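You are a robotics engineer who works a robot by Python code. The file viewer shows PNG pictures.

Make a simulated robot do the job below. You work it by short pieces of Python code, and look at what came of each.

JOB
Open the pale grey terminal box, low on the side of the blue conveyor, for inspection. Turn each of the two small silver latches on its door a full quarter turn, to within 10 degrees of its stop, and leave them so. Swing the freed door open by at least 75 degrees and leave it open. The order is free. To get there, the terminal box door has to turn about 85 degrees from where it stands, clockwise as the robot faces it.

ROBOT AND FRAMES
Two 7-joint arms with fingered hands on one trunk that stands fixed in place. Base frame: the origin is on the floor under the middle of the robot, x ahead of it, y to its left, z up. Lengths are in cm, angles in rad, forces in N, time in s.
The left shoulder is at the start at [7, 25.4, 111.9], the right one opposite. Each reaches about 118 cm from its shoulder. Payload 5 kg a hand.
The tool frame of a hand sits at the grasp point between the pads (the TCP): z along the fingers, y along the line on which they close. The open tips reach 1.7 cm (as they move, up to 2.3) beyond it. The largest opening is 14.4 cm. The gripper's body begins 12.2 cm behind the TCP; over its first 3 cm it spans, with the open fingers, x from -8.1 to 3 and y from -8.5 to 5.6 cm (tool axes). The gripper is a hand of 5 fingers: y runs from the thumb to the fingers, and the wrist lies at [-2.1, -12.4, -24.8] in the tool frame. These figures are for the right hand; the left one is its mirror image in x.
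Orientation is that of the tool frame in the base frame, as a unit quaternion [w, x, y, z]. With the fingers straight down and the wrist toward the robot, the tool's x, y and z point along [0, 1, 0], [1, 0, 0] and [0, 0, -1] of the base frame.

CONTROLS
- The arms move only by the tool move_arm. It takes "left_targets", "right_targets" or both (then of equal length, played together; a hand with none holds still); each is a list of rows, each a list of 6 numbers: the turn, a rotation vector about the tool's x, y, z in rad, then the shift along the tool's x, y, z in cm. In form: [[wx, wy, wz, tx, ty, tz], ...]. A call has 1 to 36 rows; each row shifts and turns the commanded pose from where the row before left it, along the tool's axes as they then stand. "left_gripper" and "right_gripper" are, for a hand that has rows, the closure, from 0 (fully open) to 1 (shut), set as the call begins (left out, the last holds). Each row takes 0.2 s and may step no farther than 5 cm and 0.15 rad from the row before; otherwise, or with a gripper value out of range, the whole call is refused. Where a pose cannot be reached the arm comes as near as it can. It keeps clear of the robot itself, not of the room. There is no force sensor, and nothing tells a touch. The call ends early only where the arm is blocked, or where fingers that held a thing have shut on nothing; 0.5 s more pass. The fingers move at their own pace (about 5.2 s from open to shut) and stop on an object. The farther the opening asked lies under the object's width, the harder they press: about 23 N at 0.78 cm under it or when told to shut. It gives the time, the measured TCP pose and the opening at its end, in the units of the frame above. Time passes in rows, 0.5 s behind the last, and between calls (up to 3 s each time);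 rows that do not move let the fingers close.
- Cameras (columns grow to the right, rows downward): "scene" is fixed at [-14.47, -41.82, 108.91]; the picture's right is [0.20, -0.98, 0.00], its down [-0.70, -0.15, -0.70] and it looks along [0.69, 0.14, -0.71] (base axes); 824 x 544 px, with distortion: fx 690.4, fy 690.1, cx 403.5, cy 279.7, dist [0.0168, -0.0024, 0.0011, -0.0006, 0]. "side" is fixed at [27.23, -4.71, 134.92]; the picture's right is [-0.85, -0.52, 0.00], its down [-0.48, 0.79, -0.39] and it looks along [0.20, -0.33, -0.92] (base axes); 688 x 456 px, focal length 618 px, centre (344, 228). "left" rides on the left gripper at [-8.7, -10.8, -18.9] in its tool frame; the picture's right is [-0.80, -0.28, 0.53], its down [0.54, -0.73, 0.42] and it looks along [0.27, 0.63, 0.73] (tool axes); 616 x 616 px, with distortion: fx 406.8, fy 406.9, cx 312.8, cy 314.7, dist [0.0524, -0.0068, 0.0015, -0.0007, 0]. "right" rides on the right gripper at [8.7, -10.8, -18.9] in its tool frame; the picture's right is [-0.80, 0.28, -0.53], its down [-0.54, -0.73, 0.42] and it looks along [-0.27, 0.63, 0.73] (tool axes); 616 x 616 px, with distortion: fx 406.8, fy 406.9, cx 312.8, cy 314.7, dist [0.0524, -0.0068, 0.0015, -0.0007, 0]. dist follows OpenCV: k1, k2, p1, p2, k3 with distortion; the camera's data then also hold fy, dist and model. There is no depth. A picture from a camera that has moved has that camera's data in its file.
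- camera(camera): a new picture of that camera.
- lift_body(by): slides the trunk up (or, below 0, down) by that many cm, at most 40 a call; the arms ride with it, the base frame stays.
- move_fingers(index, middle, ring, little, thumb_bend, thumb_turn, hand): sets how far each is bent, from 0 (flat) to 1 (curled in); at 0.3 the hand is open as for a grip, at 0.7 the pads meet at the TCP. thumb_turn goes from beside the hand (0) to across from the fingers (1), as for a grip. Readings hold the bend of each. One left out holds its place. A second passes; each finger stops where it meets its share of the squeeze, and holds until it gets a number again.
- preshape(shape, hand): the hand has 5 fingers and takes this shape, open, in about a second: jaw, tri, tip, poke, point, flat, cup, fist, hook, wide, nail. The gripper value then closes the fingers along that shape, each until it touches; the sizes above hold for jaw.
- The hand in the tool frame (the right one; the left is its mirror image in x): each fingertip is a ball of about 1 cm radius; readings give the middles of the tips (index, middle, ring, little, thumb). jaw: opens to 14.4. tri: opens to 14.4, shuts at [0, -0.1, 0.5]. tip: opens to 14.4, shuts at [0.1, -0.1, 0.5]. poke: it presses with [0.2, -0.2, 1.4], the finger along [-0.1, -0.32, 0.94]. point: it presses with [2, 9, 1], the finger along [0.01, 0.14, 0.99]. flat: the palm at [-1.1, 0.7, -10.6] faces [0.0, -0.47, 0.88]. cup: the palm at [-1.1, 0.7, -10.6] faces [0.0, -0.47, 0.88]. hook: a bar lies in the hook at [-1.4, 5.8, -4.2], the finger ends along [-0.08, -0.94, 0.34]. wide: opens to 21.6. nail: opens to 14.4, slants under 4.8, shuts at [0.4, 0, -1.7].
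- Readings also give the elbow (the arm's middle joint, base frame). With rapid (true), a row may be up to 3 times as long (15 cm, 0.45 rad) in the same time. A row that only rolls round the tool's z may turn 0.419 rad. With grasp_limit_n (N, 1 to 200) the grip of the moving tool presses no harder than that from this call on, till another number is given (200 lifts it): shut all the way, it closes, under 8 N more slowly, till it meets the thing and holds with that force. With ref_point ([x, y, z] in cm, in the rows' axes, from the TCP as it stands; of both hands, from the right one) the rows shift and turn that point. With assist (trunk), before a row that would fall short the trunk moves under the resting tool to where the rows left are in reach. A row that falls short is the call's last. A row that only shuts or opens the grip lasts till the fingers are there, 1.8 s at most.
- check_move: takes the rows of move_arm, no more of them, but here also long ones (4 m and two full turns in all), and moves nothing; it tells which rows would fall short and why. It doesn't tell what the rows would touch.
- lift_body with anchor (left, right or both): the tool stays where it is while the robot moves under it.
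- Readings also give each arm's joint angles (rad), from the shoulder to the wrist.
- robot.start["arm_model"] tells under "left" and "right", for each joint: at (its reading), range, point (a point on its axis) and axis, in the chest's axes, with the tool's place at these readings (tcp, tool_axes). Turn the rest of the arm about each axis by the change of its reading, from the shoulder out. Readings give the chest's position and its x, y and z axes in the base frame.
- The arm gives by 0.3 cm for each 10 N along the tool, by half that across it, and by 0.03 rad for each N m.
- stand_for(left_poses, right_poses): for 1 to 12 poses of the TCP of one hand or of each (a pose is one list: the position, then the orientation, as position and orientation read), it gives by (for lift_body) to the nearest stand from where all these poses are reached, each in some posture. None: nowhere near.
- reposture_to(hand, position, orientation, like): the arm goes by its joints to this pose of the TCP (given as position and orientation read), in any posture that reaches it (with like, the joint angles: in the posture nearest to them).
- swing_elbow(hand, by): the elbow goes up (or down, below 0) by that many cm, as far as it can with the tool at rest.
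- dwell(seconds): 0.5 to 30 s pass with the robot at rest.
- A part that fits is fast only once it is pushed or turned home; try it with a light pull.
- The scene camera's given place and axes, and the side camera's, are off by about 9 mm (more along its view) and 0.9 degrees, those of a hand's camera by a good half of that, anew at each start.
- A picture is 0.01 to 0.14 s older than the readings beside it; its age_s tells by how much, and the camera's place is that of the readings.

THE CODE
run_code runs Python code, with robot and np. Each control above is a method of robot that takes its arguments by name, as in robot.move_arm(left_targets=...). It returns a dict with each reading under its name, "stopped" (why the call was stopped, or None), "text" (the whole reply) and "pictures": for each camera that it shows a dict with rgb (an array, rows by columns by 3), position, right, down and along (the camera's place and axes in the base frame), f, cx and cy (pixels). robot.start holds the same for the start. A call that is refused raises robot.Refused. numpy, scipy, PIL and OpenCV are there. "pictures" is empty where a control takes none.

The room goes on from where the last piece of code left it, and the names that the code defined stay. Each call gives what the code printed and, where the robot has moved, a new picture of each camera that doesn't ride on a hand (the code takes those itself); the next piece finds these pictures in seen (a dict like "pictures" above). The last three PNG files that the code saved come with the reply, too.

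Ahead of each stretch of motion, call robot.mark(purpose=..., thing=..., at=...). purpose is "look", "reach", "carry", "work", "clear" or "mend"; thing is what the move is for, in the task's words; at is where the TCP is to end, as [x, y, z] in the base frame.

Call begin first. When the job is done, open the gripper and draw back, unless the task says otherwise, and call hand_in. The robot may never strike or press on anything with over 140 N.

Request:
begin()

```text
The code runs in /workdir/runs/start0.
t: 0.0
left_position: [81.29, -4.5, 76.29]
left_orientation: [-0.001, 0.707, 0.707, 0.0]
left_finger_gap: 14.39
left_shape: jaw
left_bend: [0.3, 0.3, 0.3, 0.3, 0.3, 0.97]
left_fingertips: [[-0.93, 8.09, 0.32], [1.58, 8.17, 0.61], [3.84, 8.27, -0.02], [6.1, 7.97, -2.55], [0.01, -8.29, 0.26]]
left_joint angles: [0.86, 0.126, -0.813, 1.59, 0.241, -1.644, 0.813]
left_elbow: [44.31, 28.61, 82.98]
right_position: [49.43, -59.04, 61.07]
right_orientation: [0.0, 0.706, 0.708, -0.001]
right_finger_gap: 14.35
right_shape: jaw
right_bend: [0.3, 0.3, 0.3, 0.3, 0.3, 0.97]
right_fingertips: [[0.87, 8.07, 0.46], [-1.6, 8.18, 0.58], [-3.85, 8.35, -0.01], [-6.13, 8.02, -2.55], [0.03, -8.3, 0.31]]
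right_joint angles: [-0.826, 1.121, 0.464, 2.047, 0.883, -0.742, 0.361]
right_elbow: [-4.78, -68.22, 96.76]
trunk travel left (down, up): [-21.6, 72.4]
chest position: [0.35, -0.32, 111.9]
chest axes: [[1.0, 0.0002, -0.0042], [-0.0002, 1.0, 0.0028], [0.0042, -0.0028, 1.0]]
at 0 s; pictures: scene, side
```

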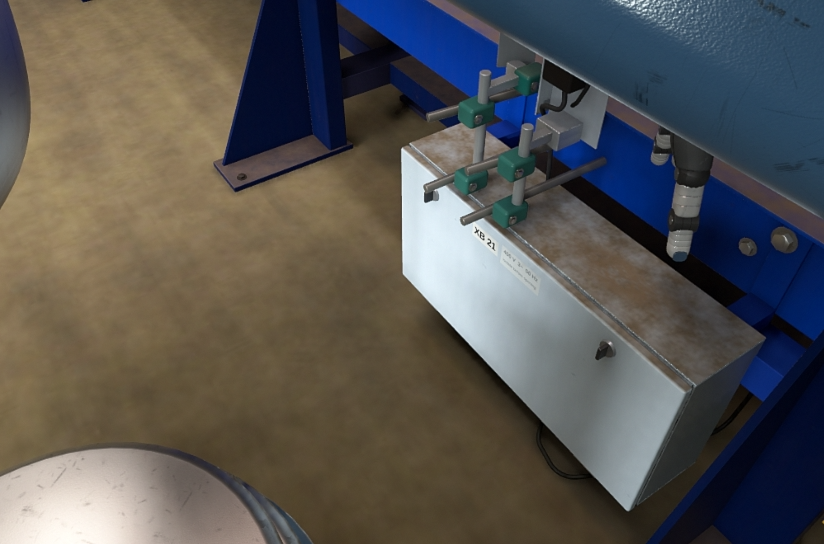

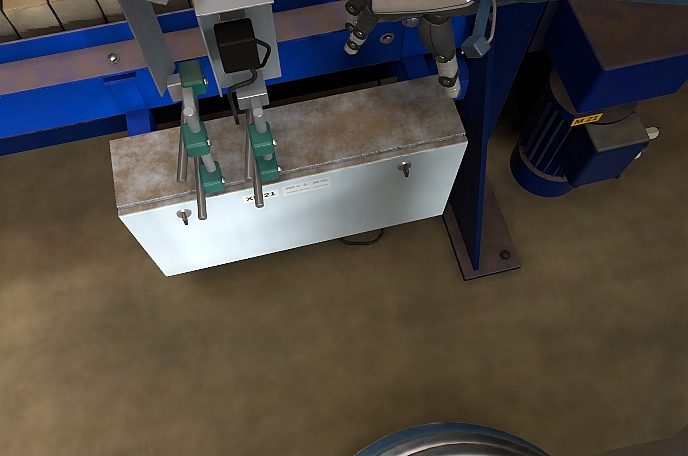

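```python
import numpy as np, cv2, json
from PIL import Image
print(robot.start.keys())
for k,v in robot.start.items():
    if k not in('pictures','text'): print(k, v)
P={}
for c in ['scene','side','left','right']:
    r=robot.camera(camera=c)
    P[c]=r['pictures'][c]
    print(c,{k:v for k,v in P[c].items() if k!='rgb'})
def save(a,n,s=1):
    im=Image.fromarray(a)
    if s!=1: im=im.resize((int(im.width*s),int(im.height*s)),Image.LANCZOS)
    im.save(n)
save(P['left']['rgb'],'left.png',1.5); save(P['right']['rgb'],'right.png',1.5)
save(P['scene']['rgb'],'scene.png',2)
```

```text
dict_keys(['stopped', 'text', 't', 'left_position', 'left_orientation', 'left_finger_gap', 'left_shape', 'left_bend', 'left_fingertips', 'left_joint angles', 'left_elbow', 'right_position', 'right_orientation', 'right_finger_gap', 'right_shape', 'right_bend', 'right_fingertips', 'right_joint angles', 'right_elbow', 'trunk travel left (down, up)', 'chest position', 'chest axes', 'pictures', 'arm_model'])
stopped None
t 0.0
left_position [81.29, -4.5, 76.29]
left_orientation [-0.001, 0.707, 0.707, 0.0]
left_finger_gap 14.39
left_shape jaw
left_bend [0.3, 0.3, 0.3, 0.3, 0.3, 0.97]
left_fingertips [[-0.93, 8.09, 0.32], [1.58, 8.17, 0.61], [3.84, 8.27, -0.02], [6.1, 7.97, -2.55], [0.01, -8.29, 0.26]]
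left_joint angles [0.86, 0.126, -0.813, 1.59, 0.241, -1.644, 0.813]
left_elbow [44.31, 28.61, 82.98]
right_position [49.43, -59.04, 61.07]
right_orientation [0.0, 0.706, 0.708, -0.001]
right_finger_gap 14.35
right_shape jaw
right_bend [0.3, 0.3, 0.3, 0.3, 0.3, 0.97]
right_fingertips [[0.87, 8.07, 0.46], [-1.6, 8.18, 0.58], [-3.85, 8.35, -0.01], [-6.13, 8.02, -2.55], [0.03, -8.3, 0.31]]
right_joint angles [-0.826, 1.121, 0.464, 2.047, 0.883, -0.742, 0.361]
right_elbow [-4.78, -68.22, 96.76]
trunk travel left (down, up) [-21.6, 72.4]
chest position [0.35, -0.32, 111.9]
chest axes [[1.0, 0.0002, -0.0042], [-0.0002, 1.0, 0.0028], [0.0042, -0.0028, 1.0]]
arm_model {'left': {'at': [0.86097, 0.12566, -0.8135, 1.58912, 0.24086, -1.64393, 0.8128], 'range': [[-1.15192, 2.96706], [-0.40143, 2.56563], [-2.56563, 2.56563], [0.03491, 2.51327], [-2.86234, 2.86234], [-2.00713, 2.00713], [-3.00197, 3.00197]], 'point': [[6.53, 17.48, 0.02], [6.53, 25.68, 0.0], [17.13, 27.41, -9.04], [43.69, 28.93, -28.49], [53.3, 19.34, -24.12], [68.01, -1.87, -10.09], [71.35, -1.88, -14.46]], 'axis': [[0.0, -1.0, 0.0028], [0.6485, 0.0021, 0.7613], [-0.7553, -0.1235, 0.6437], [-0.4058, -0.6832, -0.6071], [-0.5008, 0.7219, -0.4776], [-0.5764, -0.6898, -0.4381], [-0.6074, 0.003, 0.7944]], 'slides': [False, False, False, False, False, False, False], 'tcp': [80.61, -4.1, -34.81], 'tool_axes': [[-0.0007, 1.0, -0.0043], [1.0, 0.0007, 0.007], [0.007, -0.0043, -1.0]]}, 'right': {'at': [-0.82589, 1.11998, 0.46426, 2.04762, 0.88314, -0.74211, 0.36181], 'range': [[-1.15192, 2.96706], [-0.40143, 2.56563], [-2.56563, 2.56563], [0.03491, 2.51327], [-2.86234, 2.86234], [-2.00713, 2.00713], [-3.00197, 3.00197]], 'point': [[6.53, -16.86, 0.12], [6.53, -25.06, 0.14], [2.05, -37.71, -3.99], [-5.23, -67.91, -14.97], [8.36, -67.74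, -19.3], [36.26, -60.71, -25.24], [39.6, -60.73, -29.61]], 'axis': [[0.0, -1.0, 0.0028], [-0.681, 0.002, 0.7323], [-0.3191, -0.9009, -0.2943], [0.2845, -0.3872, 0.877], [0.9496, 0.2391, -0.2025], [0.282, -0.9339, 0.2199], [0.6077, -0.0035, -0.7942]], 'slides': [False, False, False, False, False, False, False], 'tcp': [48.87, -58.7, -49.99], 'tool_axes': [[-0.0009, 1.0, -0.0051], [1.0, 0.001, 0.0074], [0.0074, -0.0051, -1.0]]}}
scene {'position': array([-14.47, -41.82, 108.91]), 'right': array([ 0.2041, -0.979 ,  0.    ]), 'down': array([-0.6992, -0.1458, -0.6999]), 'along': array([ 0.6851,  0.1428, -0.7143]), 'f': 690.4, 'cx': 403.5, 'cy': 279.7, 'fy': 690.1, 'dist': array([ 0.0168, -0.0024,  0.0011, -0.0006,  0.    ]), 'model': 'radial', 'age_s': 0.077}
side {'position': array([ 27.23,  -4.71, 134.92]), 'right': array([-0.8533, -0.5214,  0.    ]), 'down': array([-0.4804,  0.7863, -0.3886]), 'along': array([ 0.2026, -0.3316, -0.9214]), 'f': 618.4, 'cx': 344.0, 'cy': 228.0, 'age_s': 0.091}
left {'position': array([ 70.44, -13.31,  94.91]), 'right': array([-0.283 , -0.7969, -0.5338]), 'down': array([-0.7281,  0.5407, -0.4213]), 'along': array([ 0.6244,  0.2694, -0.7333]), 'f': 406.8, 'cx': 312.8, 'cy': 314.7, 'fy': 406.9, 'dist': array([ 0.0524, -0.0068,  0.0015, -0.0007,  0.    ]), 'model': 'radial', 'age_s': 0.093}
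right {'position': array([ 38.6 , -50.46,  80.16]), 'right': array([ 0.2861, -0.7957,  0.5339]), 'down': array([-0.7259, -0.5436, -0.4214]), 'along': array([ 0.6256, -0.267 , -0.7331]), 'f': 406.8, 'cx': 312.8, 'cy': 314.7, 'fy': 406.9, 'dist': array([ 0.0524, -0.0068,  0.0015, -0.0007,  0.    ]), 'model': 'radial', 'age_s': 0.083}
at 0 s; pictures: left.png, right.png, scene.png
```

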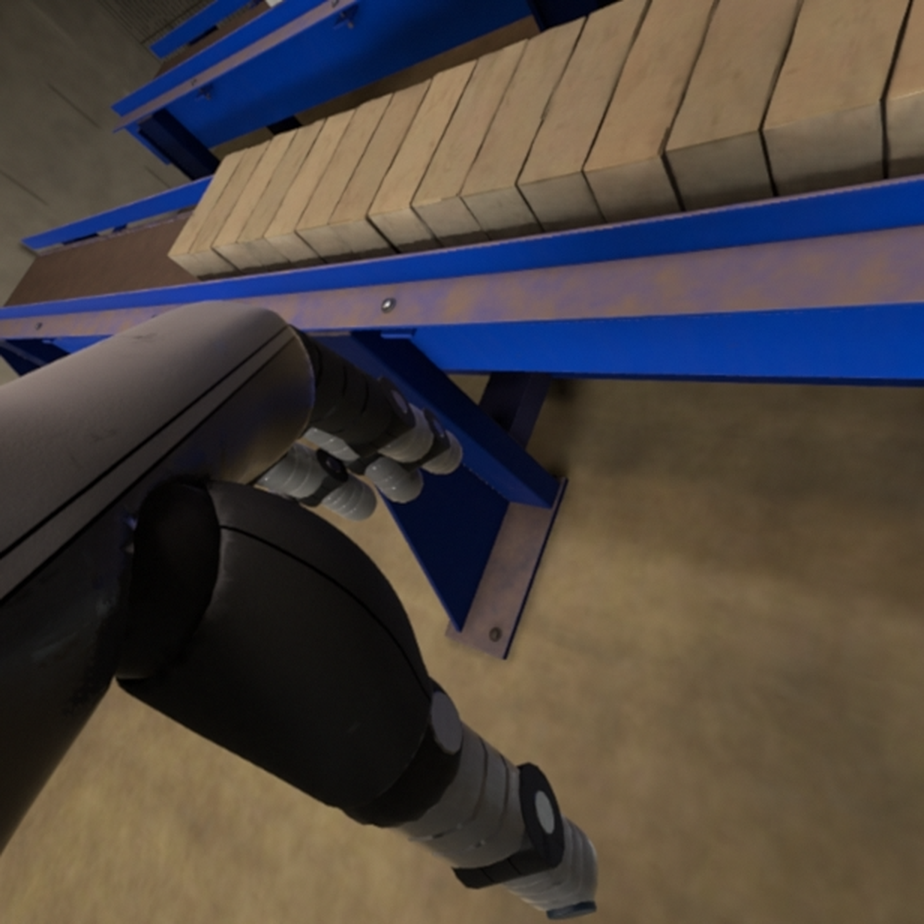

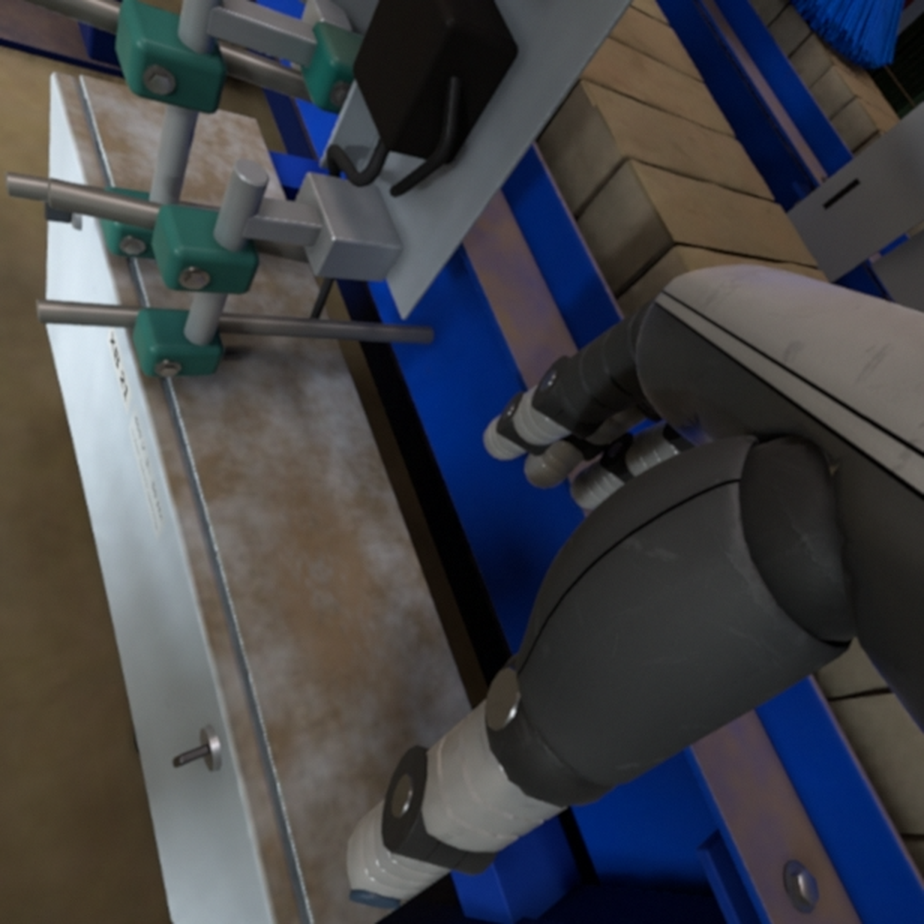

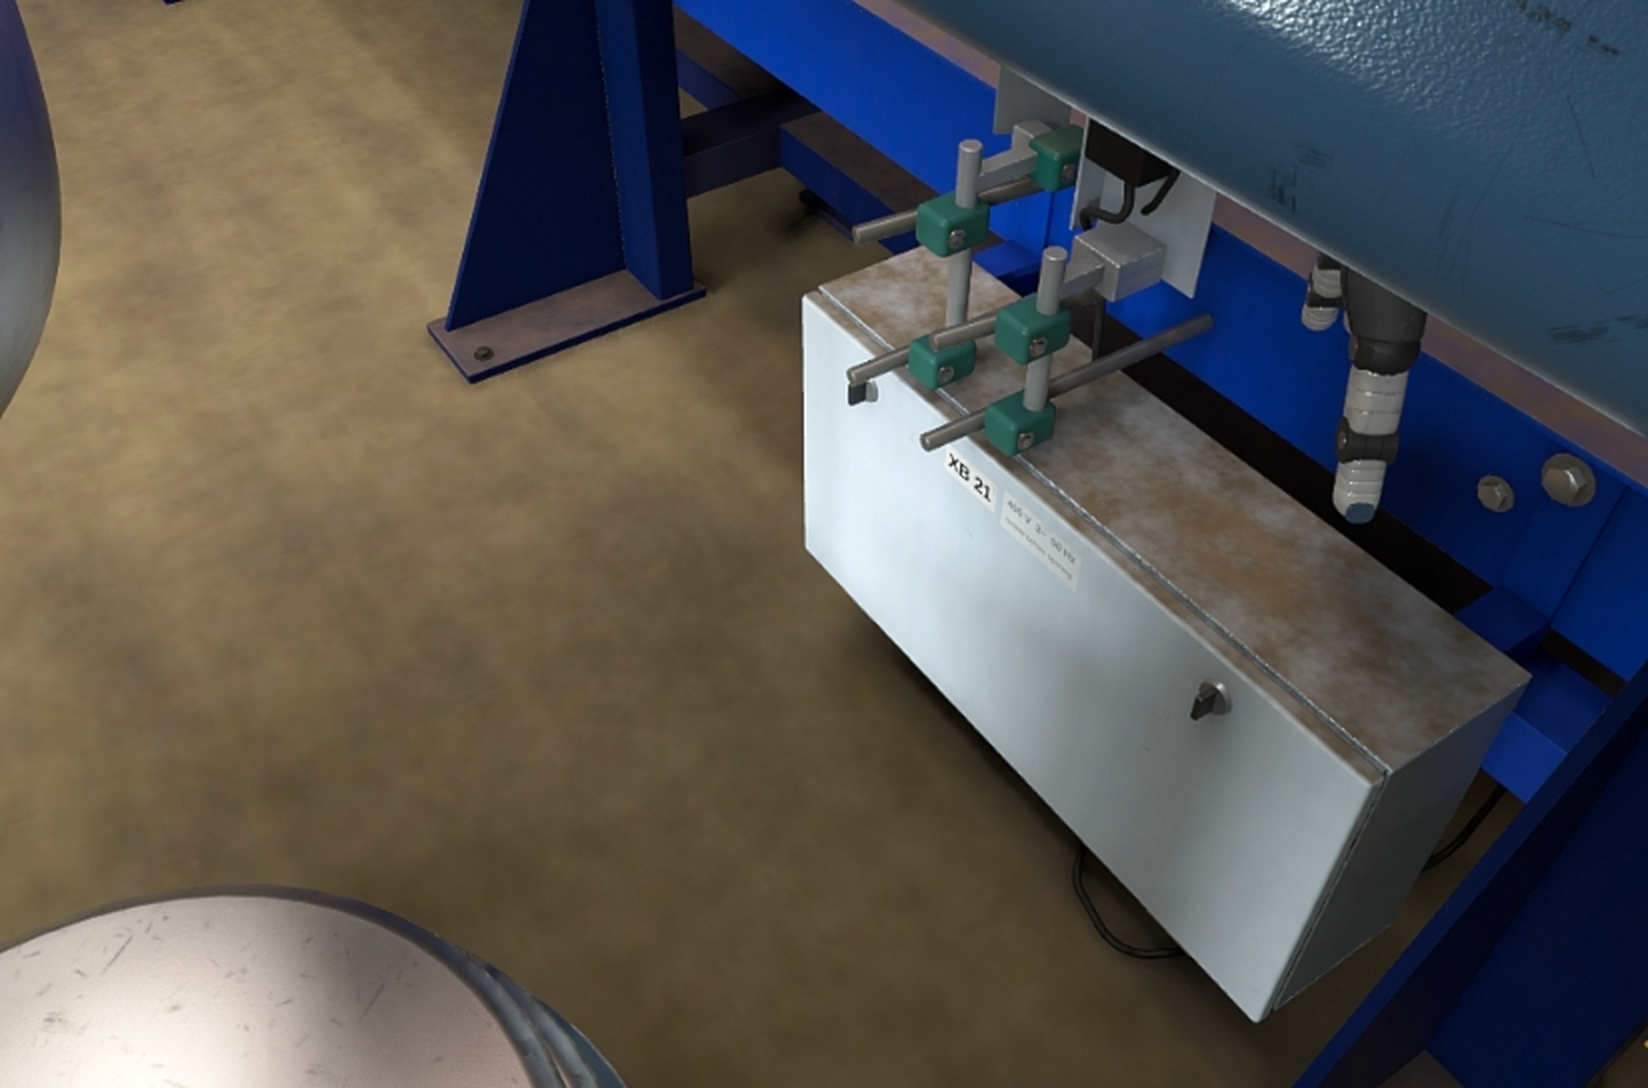

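```python
def crop(p,x0,y0,x1,y1,s,n,grid=10):
    a=p['rgb'][y0:y1,x0:x1]
    im=cv2.resize(a,None,fx=s,fy=s,interpolation=cv2.INTER_CUBIC)
    im=np.ascontiguousarray(im)
    if grid:
        for x in range((x0//grid+1)*grid,x1,grid):
            X=int((x-x0+0.5)*s); cv2.line(im,(X,0),(X,8),(255,255,0),1); 
            if x%(2*grid)==0: cv2.putText(im,str(x),(X-14,22),cv2.FONT_HERSHEY_SIMPLEX,0.45,(255,255,0),1)
        for y in range((y0//grid+1)*grid,y1,grid):
            Y=int((y-y0+0.5)*s); cv2.line(im,(0,Y),(8,Y),(255,255,0),1); 
            if y%(2*grid)==0: cv2.putText(im,str(y),(10,Y+5),cv2.FONT_HERSHEY_SIMPLEX,0.45,(255,255,0),1)
    if n: Image.fromarray(im).save(n)
    return im
crop(P['side'],90,50,530,300,3.5,'a.png')
a=crop(P['side'],160,190,220,250,12,None);b=crop(P['side'],376,140,436,200,12,None)
Image.fromarray(np.hstack([a,b])).save('b.png')
a=crop(P['scene'],400,165,460,225,12,None);b=crop(P['scene'],575,320,635,380,12,None)
Image.fromarray(np.hstack([a,b])).save('c.png')
```

```text
at 0 s; pictures: a.png, b.png, c.png
```

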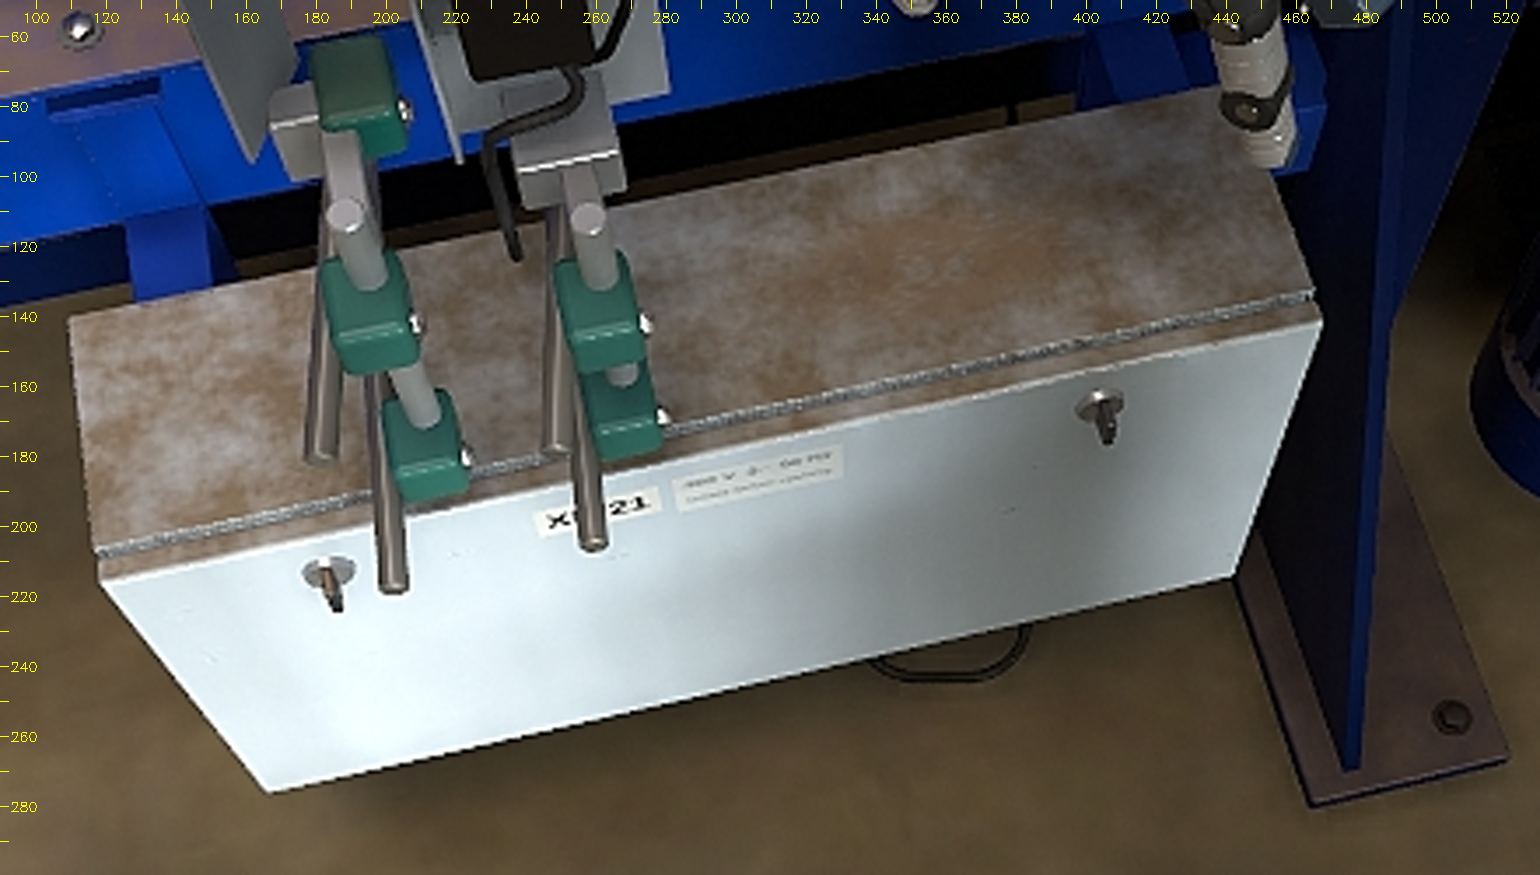

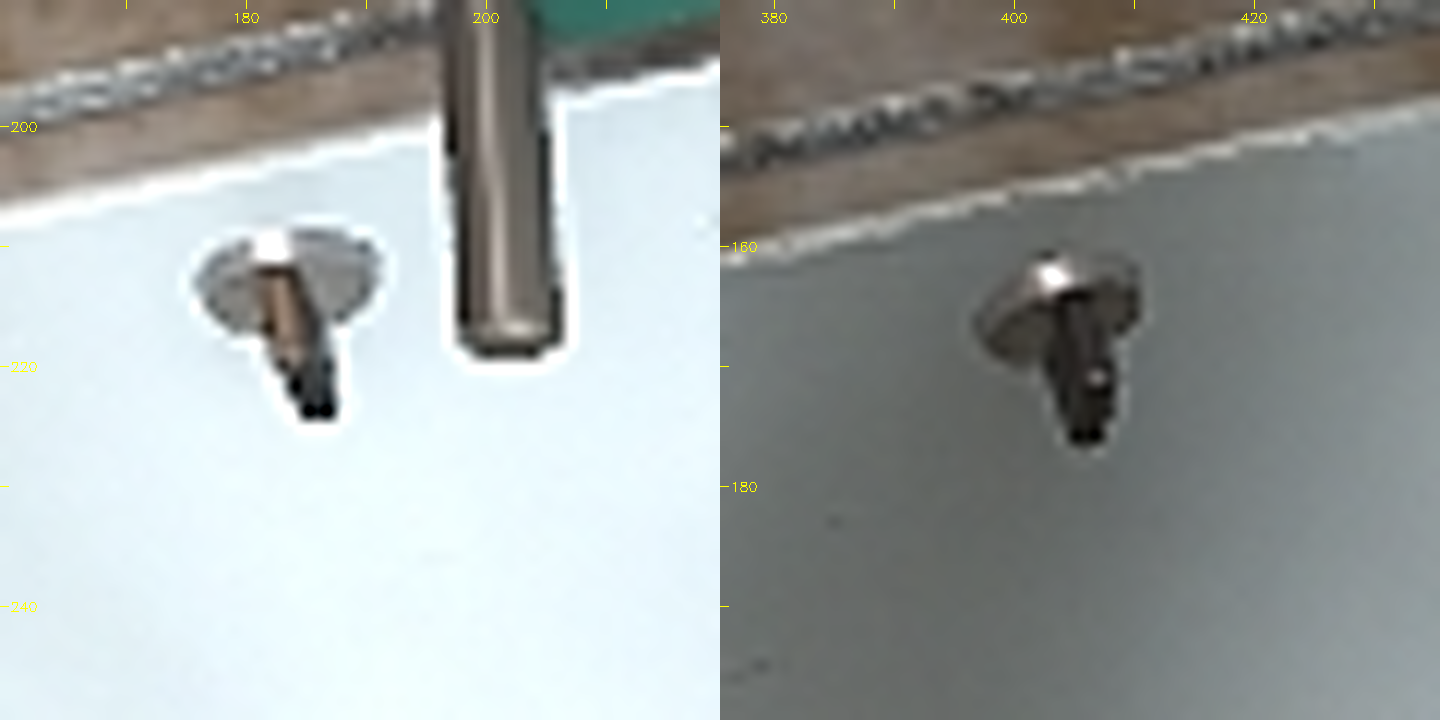

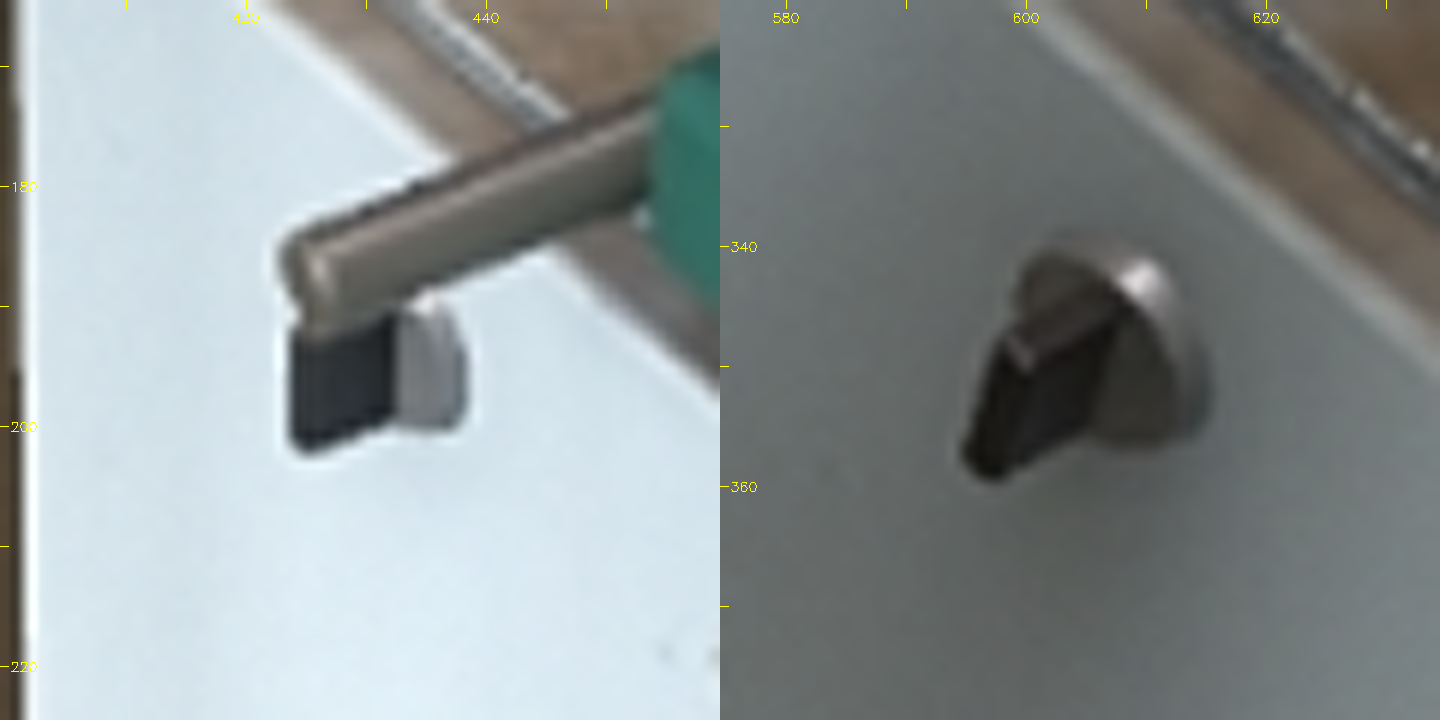

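```python
from scipy.spatial.transform import Rotation as Rot
from scipy.optimize import least_squares
np.set_printoptions(precision=2,suppress=True,linewidth=160)
def Kof(p): return np.array([[p['f'],0,p['cx']],[0,p.get('fy',p['f']),p['cy']],[0,0,1.]])
def Dof(p): return np.array(p.get('dist',np.zeros(5)),float)
def Rc(p):
    M=np.array([p['right'],p['down'],p['along']],float).T
    u,s,vt=np.linalg.svd(M); return u@vt
def ray(p,uv):
    n=cv2.undistortPoints(np.array([[uv]],float),Kof(p),Dof(p))[0,0]
    d=Rc(p)@np.array([n[0],n[1],1]); return np.array(p['position'],float),d/np.linalg.norm(d)
def proj(p,X):
    X=np.atleast_2d(np.array(X,float)); Xc=(X-p['position'])@Rc(p)
    uv,_=cv2.projectPoints(Xc,np.zeros(3),np.zeros(3),Kof(p),Dof(p)); return uv[:,0,:]
def tri(obs):
    A=np.zeros((3,3));b=np.zeros(3);rs=[ray(p,uv) for p,uv in obs]
    for o,d in rs:
        M=np.eye(3)-np.outer(d,d);A+=M;b+=M@o
    X=np.linalg.solve(A,b)
    return X,[round(float(np.linalg.norm(np.cross(X-o,d))),2) for o,d in rs]
pts={
 'doorTL':{'scene':(401.5,148.5),'side':(118.3,215.5),'right':(34,49)},
 'doorTR':{'scene':(686,392),'side':(467,141.5)},
 'doorBL':{'scene':(403,273.5),'side':(166.5,275.8)},
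 'doorBR':{'scene':(628,510.5),'side':(442.3,214)},
 'backTL':{'scene':(469,119),'side':(109.5,140.5),'right':(170,78)},
 'latchR_tipTop':{'scene':(599,348.5),'side':(406.5,171)},
 'latchR_tipBot':{'scene':(596.5,359),'side':(406,176)},
 'latchL_tipBot':{'scene':(425,201.7),'side':(186,224)},
 'latchR_base':{'scene':(606,348.5),'side':(403.8,166),'right':(138.5,499.5)},
 'rod1':{'scene':(425.5,188),'side':(202,217)},
 'rod2':{'scene':(462.5,220.5),'side':(259.5,205),'right':(26,208)},
 'rod3':{'scene':(428,117),'side':(181.5,180.5)},
 'rod4':{'scene':(467,170),'side':(249,178),'right':(6,123)},
 'post1':{'scene':(485,73),'side':(188,111)},
 'post2':{'scene':(527,127),'side':(258,111.5),'right':(167,115)},
}
for k,v in pts.items():
    print(k,*tri([(P[c],uv) for c,uv in v.items()]))
a=crop(P['right'],100,460,180,540,9,None);b=crop(P['right'],0,30,200,230,3.6,None)
Image.fromarray(np.hstack([a,b])).save('c.png')
```

```text
doorTL [ 81.8  -21.25  40.33] [0.18, 0.38, 0.21]
doorTR [ 38.22 -63.98  41.76] [0.61, 0.61]
doorBL [ 81.45 -21.14  10.15] [0.64, 0.64]
doorBR [ 38.12 -63.89  11.81] [0.86, 0.86]
backTL [ 92.36 -31.71  40.94] [0.23, 0.64, 0.74]
latchR_tipTop [ 44.8  -54.52  39.41] [0.53, 0.53]
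latchR_tipBot [ 44.75 -54.63  37.35] [0.51, 0.51]
latchL_tipBot [ 72.82 -26.85  36.63] [0.43, 0.43]
latchR_base [ 45.69 -56.07  38.32] [0.5, 0.81, 0.87]
rod1 [ 68.32 -27.7   43.09] [0.34, 0.34]
rod2 [ 61.75 -34.49  42.96] [0.44, 0.49, 0.24]
rod3 [ 68.81 -27.73  55.34] [0.29, 0.29]
rod4 [ 61.36 -34.11  52.6 ] [0.66, 0.41, 0.6]
post1 [ 71.33 -35.05  61.63] [0.18, 0.18]
post2 [ 64.84 -41.85  58.24] [0.05, 0.42, 0.42]
at 0 s; pictures: c.png
```

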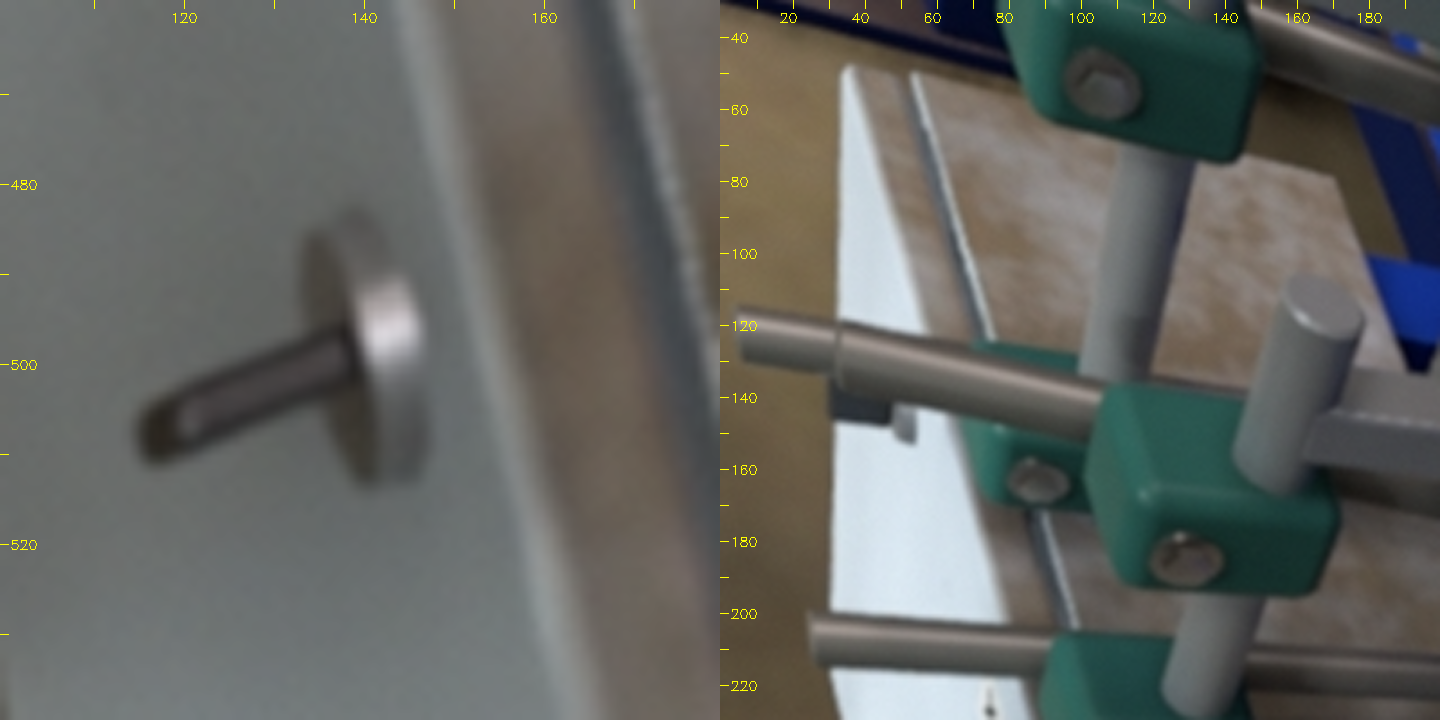

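```python
def avgpic(c,n=6):
    ps=[robot.camera(camera=c)['pictures'][c] for _ in range(n)]
    p=dict(ps[-1]); p['rgb']=np.mean([q['rgb'].astype(float) for q in ps],0).round().astype(np.uint8); return p
def gam(p,g=0.55):
    q=dict(p); q['rgb']=(255*(p['rgb']/255.)**g).astype(np.uint8); return q
S=avgpic('scene',3)
crop(gam(S),520,320,790,544,5,'a.png')
crop(gam(S,0.8),380,110,560,330,5,'b.png')
crop(gam(P['side'],0.7),0,0,688,456,2,'c.png',grid=20)
```

```text
at 0 s; pictures: a.png, b.png, c.png
```

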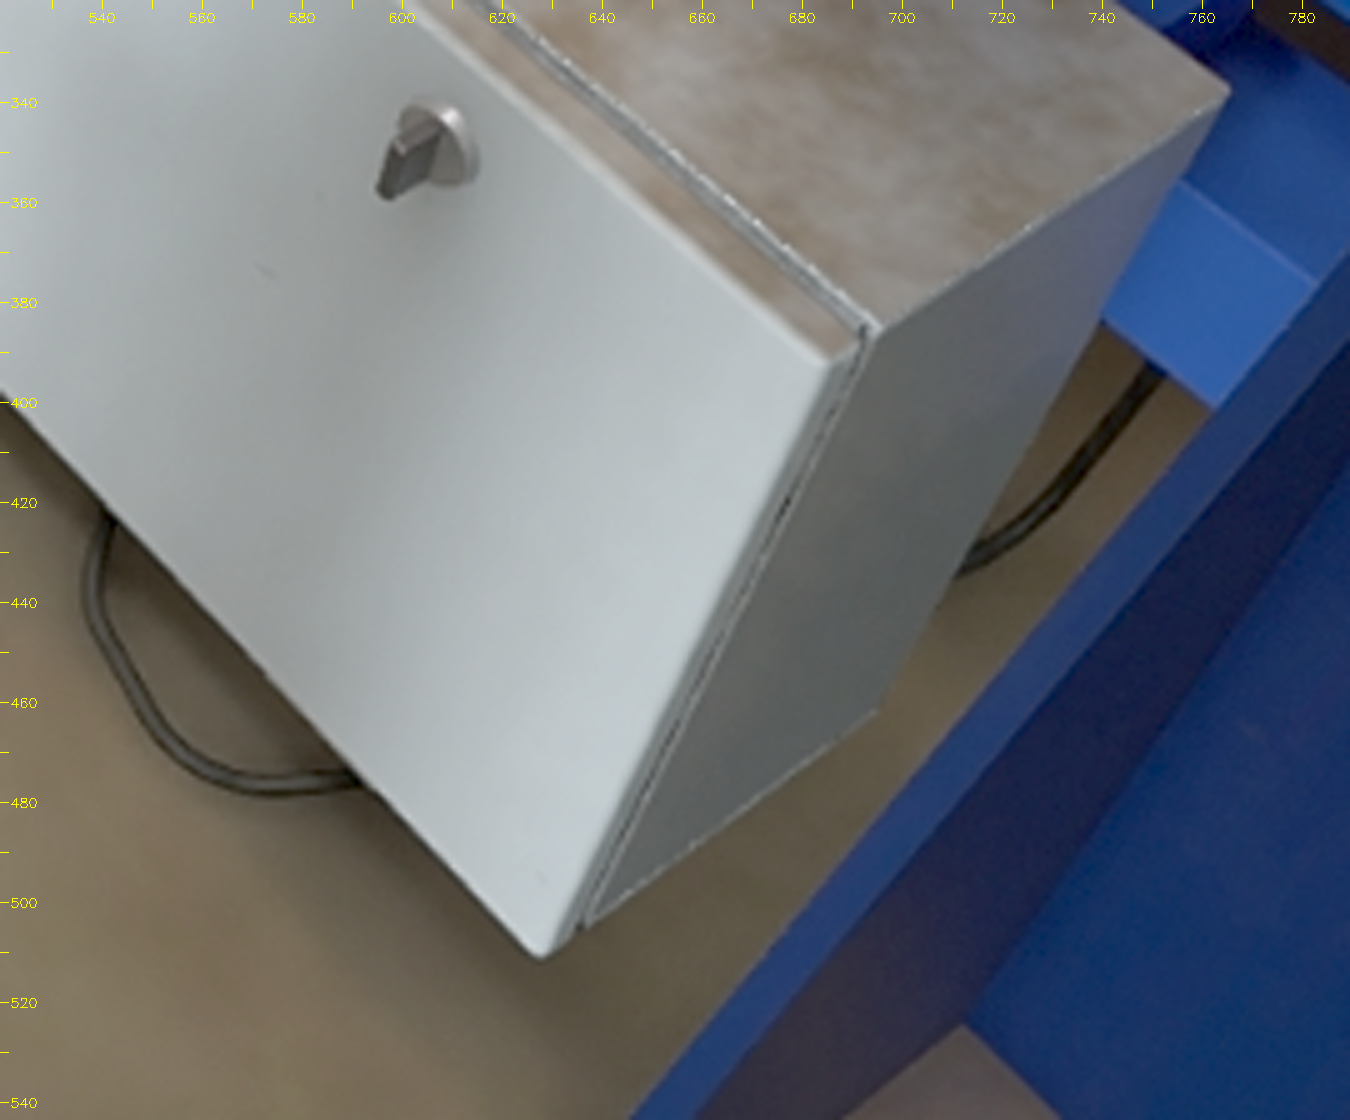

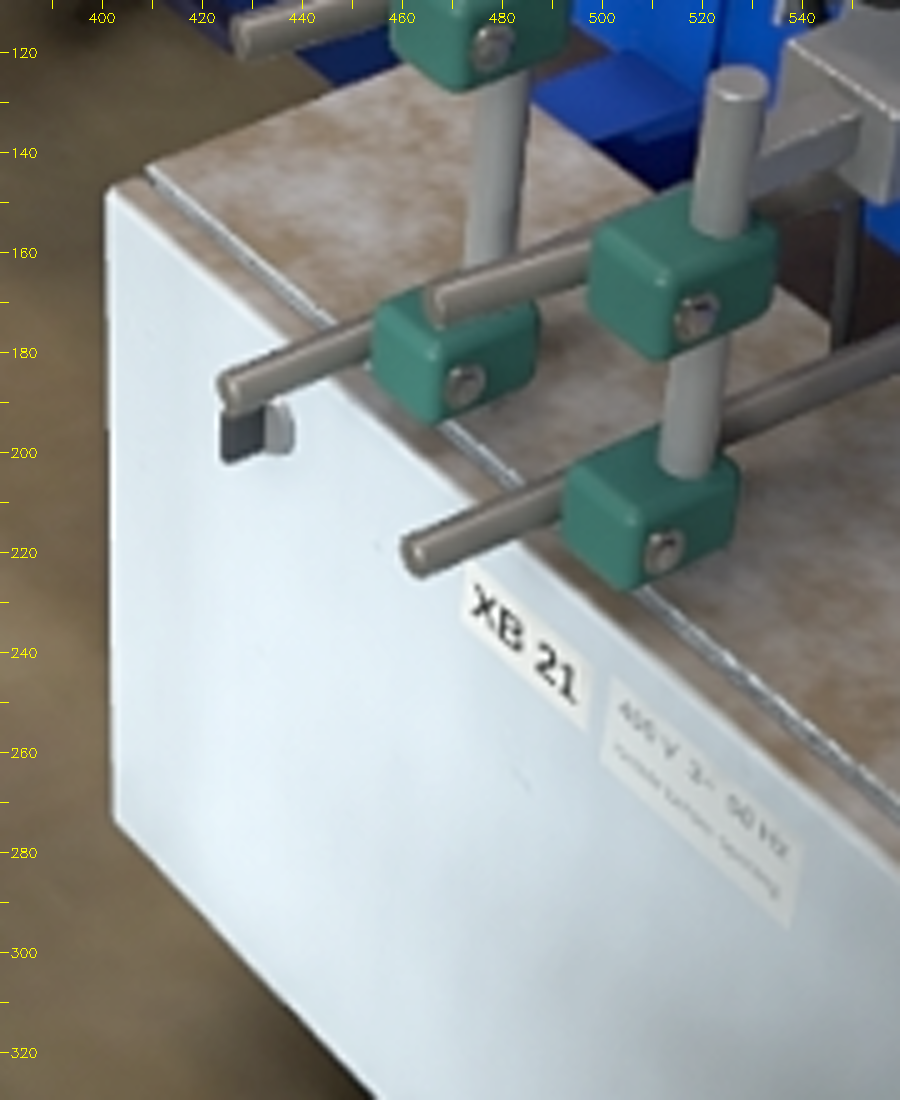

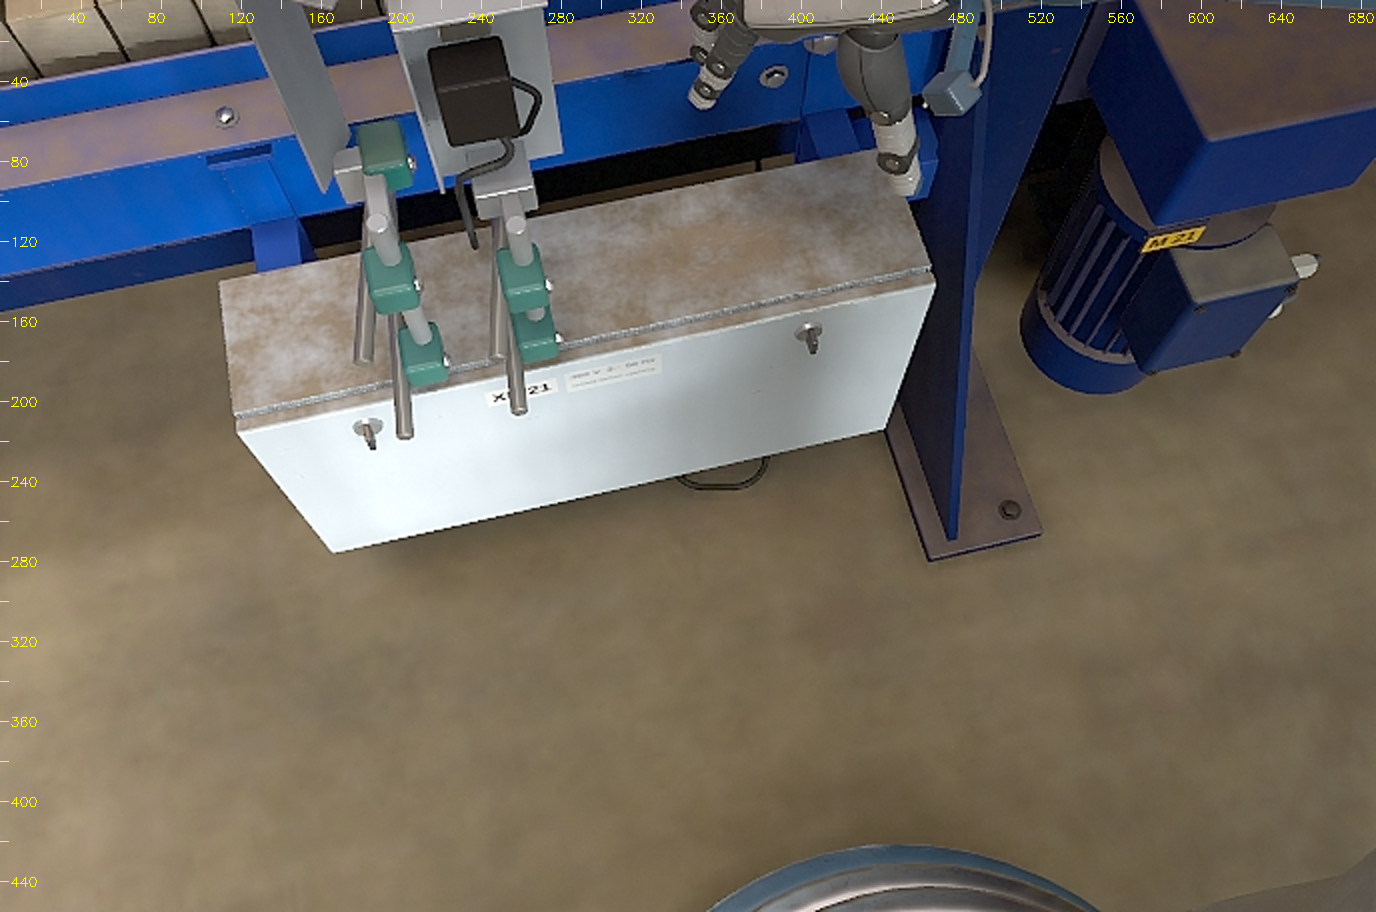

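```python
def q2R(q): return Rot.from_quat([q[1],q[2],q[3],q[0]]).as_matrix()
def R2q(R):
    q=Rot.from_matrix(R).as_quat(); return [float(q[3]),float(q[0]),float(q[1]),float(q[2])]
def adj(p,d):
    q=dict(p); R=Rc(p); q['position']=np.array(p['position'])+R@d[:3]
    R2=R@Rot.from_rotvec(d[3:]).as_matrix(); q['right'],q['down'],q['along']=R2.T; return q
def frame(b):
    O=b[:3];a=b[3]; n=np.array([np.cos(a),np.sin(a),0]); u=np.cross([0,0,1],n)  # u: right as seen from front
    return O,u,n
def model(b):
    O,u,n=frame(b);Z=np.array([0,0,1.]);W,H,lu,lz,ln,lh=b[4:10]
    f=lambda a,c,d:O+a*u+c*n+d*Z
    return {'doorTL':f(-W/2,0,0),'doorTR':f(W/2,0,0),'doorBL':f(-W/2,0,-H),'doorBR':f(W/2,0,-H),
     'latchR_tipTop':f(lu,ln,lz+lh),'latchR_tipBot':f(lu,ln,lz-lh),'latchL_tipTop':f(-lu,ln,lz+lh),'latchL_tipBot':f(-lu,ln,lz-lh),
     'latchR_base':f(lu,0.4,lz),'latchL_base':f(-lu,0.4,lz)}
pts['latchR_tipTop']['right']=(120.3,505.5);pts['latchR_tipBot']['right']=(115.8,508)
pts['latchR_base']={'scene':(605.8,348.6),'side':(403.8,166),'right':(137.5,499.3)}
pts['latchL_base']={'side':(183.7,213.7)}
pts['latchL_tipTop']={'side':(183.5,220)}
pts['rod4']['right']=(33.5,129);pts['rod1']['right']=(5.5,123)
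pts['doorTL']={'scene':(401.2,148.3),'side':(118.3,215.5),'right':(33.5,48.5)}
pts['doorTR']={'scene':(686,392.5),'side':(467,141.5)}
pts['doorBR']={'scene':(627.7,511.5),'side':(442.3,214)}
pts['backTL'].pop('scene')
free=[k for k in pts if k not in model(np.ones(10))]
X0=np.concatenate([tri([(P[c],uv) for c,uv in pts[k].items()])[0] for k in free])
cams=['scene','side','right'];sig={'scene':(0.55,0.009),'side':(0.55,0.009),'right':(0.3,0.0055)}
def res(x):
    b=x[:10];M=model(b);r=[]
    C={c:adj(P[c],x[10+6*i:16+6*i]) for i,c in enumerate(cams)}
    for i,c in enumerate(cams):
        d=x[10+6*i:16+6*i]; r+=list(d[:3]/sig[c][0])+list(d[3:]/sig[c][1])
    for i,k in enumerate(free): M[k]=x[28+3*i:31+3*i]
    for k,v in pts.items():
        for c,uv in v.items(): r+=list((proj(C[c],M[k])[0]-uv)/(1.2 if k in free else 0.6))
    return np.array(r)
x0=np.concatenate([[60,-42.6,41,np.radians(134.4),61,30,20,-3,2.1,1.0],np.zeros(18),X0])
s=least_squares(res,x0);x=s.x;print(s.cost,x[:10],np.degrees(x[3]));print(np.sqrt(np.diag(np.linalg.inv(s.jac.T@s.jac)))[:10])
print(x[10:28].reshape(3,6)*[1,1,1,57,57,57])
B=x[:10].copy();O,U,N=frame(B);Z=np.array([0,0,1.])
CAL={c:x[10+6*i:16+6*i].copy() for i,c in enumerate(cams)}
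def toB(X): return np.array([(X-O)@U,(X-O)@N,X[2]])
for k,v in model(B).items(): print(k,v,toB(v))
for i,k in enumerate(free): print(k,x[28+3*i:31+3*i],toB(x[28+3*i:31+3*i]))
C={c:adj(P[c],CAL[c]) for c in cams}
def onz(p,uv,z):
    o,d=ray(p,uv);return o+d*(z-o[2])/d[2]
for uv in [(464,279),(520,266),(476,269)]: X=onz(C['side'],uv,1);print('foot',X,toB(X))
for uv in [(214,162),(236,189)]: X=onz(C['scene'],uv,1);print('footL',X,toB(X))
for z in (10,20,30,40): print(z,[np.linalg.norm(onz(C['side'],uv,z)[:2]).round(1) for uv in [(355,455),(450,422),(548,455)]],[np.linalg.norm(onz(C['scene'],uv,z)[:2]).round(1) for uv in [(0,474),(120,443),(240,480),(310,540)]])
```

```text
87.7975380839231 [ 60.04 -42.59  42.19   2.35  60.49  29.86  19.42  -2.83   2.04   0.94] 134.49819967550667
[0.38 0.31 0.51 0.   0.46 0.31 0.15 0.09 0.04 0.06]
[[ 0.17  0.02 -0.25  0.54 -0.16  0.97]
 [ 1.21 -0.35  0.    0.43 -0.61  0.49]
 [-0.22 -0.36  0.16  0.63 -0.05  0.56]]
doorTL [ 81.61 -21.39  42.19] [-30.24  -0.    42.19]
doorTR [ 38.47 -63.79  42.19] [30.24  0.   42.19]
doorBL [ 81.61 -21.39  12.33] [-30.24  -0.    12.33]
doorBR [ 38.47 -63.79  12.33] [30.24  0.   12.33]
latchR_tipTop [ 44.76 -54.74  40.3 ] [19.42  2.04 40.3 ]
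latchR_tipBot [ 44.76 -54.74  38.41] [19.42  2.04 38.41]
latchL_tipTop [ 72.46 -27.52  40.3 ] [-19.42   2.04  40.3 ]
latchL_tipBot [ 72.46 -27.52  38.41] [-19.42   2.04  38.41]
latchR_base [ 45.91 -55.91  39.36] [19.42  0.4  39.36]
latchL_base [ 73.61 -28.7   39.36] [-19.42   0.4   39.36]
backTL [ 91.45 -32.21  43.27] [-29.68 -14.61  43.27]
rod1 [ 68.13 -28.16  44.75] [-15.88   4.62  44.75]
rod2 [ 61.44 -34.73  44.78] [-6.51  4.63 44.78]
rod3 [ 68.48 -28.3   56.85] [-16.04   4.27  56.85]
rod4 [ 61.88 -34.8   53.46] [-6.77  4.27 53.46]
post1 [ 70.99 -35.63  62.91] [-12.69  -2.71  62.91]
post2 [ 64.19 -42.04  59.79] [-3.34 -2.52 59.79]
foot [ 27.84 -57.29   1.  ] [33.27 12.08  1.  ]
foot [ 18.29 -66.68   1.  ] [46.66 12.08  1.  ]
foot [ 26.58 -60.86   1.  ] [36.67 10.42  1.  ]
footL [125.51  38.99   1.  ] [-103.88   12.3     1.  ]
footL [115.38  28.9    1.  ] [-89.58  12.21   1.  ]
10 [np.float64(31.8), np.float64(31.3), np.float64(30.7)] [np.float64(43.3), np.float64(40.3), np.float64(34.1), np.float64(32.3)]
20 [np.float64(31.4), np.float64(30.4), np.float64(28.6)] [np.float64(34.7), np.float64(33.2), np.float64(30.1), np.float64(30.6)]
30 [np.float64(31.0), np.float64(29.5), np.float64(26.8)] [np.float64(26.3), np.float64(26.7), np.float64(27.0), np.float64(29.5)]
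40 [np.float64(30.6), np.float64(28.7), np.float64(25.1)] [np.float64(18.2), np.float64(21.0), np.float64(25.0), np.float64(29.2)]
at 0 s; pictures: none, as the robot has not moved
```

```python
M=model(B)
for i,k in enumerate(free): M[k]=x[28+3*i:31+3*i]
for k,v in pts.items():
    print(k,{c:(proj(C[c],M[k])[0]-uv).round(1).tolist() for c,uv in v.items()})
crop(gam(P['right'],0.8),0,0,616,616,2.2,'c.png',grid=20)
```

```text
doorTL {'scene': [-1.3, -0.7], 'side': [-2.8, 1.9], 'right': [0.4, -0.5]}
doorTR {'scene': [-3.3, -0.7], 'side': [-1.8, 1.0]}
doorBL {'scene': [-0.5, -0.2], 'side': [-0.9, 0.1]}
doorBR {'scene': [0.1, 0.5], 'side': [0.0, 0.2]}
backTL {'side': [-0.3, -1.0], 'right': [-0.8, 0.3]}
latchR_tipTop {'scene': [1.0, 1.1], 'side': [0.7, -0.1], 'right': [-0.5, 0.3]}
latchR_tipBot {'scene': [0.8, -0.1], 'side': [0.4, -0.0], 'right': [-0.4, 0.2]}
latchL_tipBot {'scene': [1.1, 0.9], 'side': [1.6, -0.5]}
latchR_base {'scene': [2.1, 0.1], 'side': [0.5, -0.6], 'right': [1.0, -0.7]}
rod1 {'scene': [0.2, -0.1], 'side': [-0.1, 0.1], 'right': [-0.1, 0.1]}
rod2 {'scene': [0.3, 0.3], 'side': [-0.2, -0.3], 'right': [-0.2, -0.1]}
rod3 {'scene': [-0.1, 0.1], 'side': [0.0, -0.1]}
rod4 {'scene': [-0.3, -0.4], 'side': [0.0, -0.0], 'right': [-0.0, 0.2]}
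post1 {'scene': [0.4, -0.3], 'side': [-0.1, 0.5]}
post2 {'scene': [0.3, -2.2], 'side': [-0.3, 0.4], 'right': [-0.6, 1.0]}
latchL_base {'side': [1.3, -1.0]}
latchL_tipTop {'side': [1.4, -1.0]}
at 0 s; pictures: c.png
```

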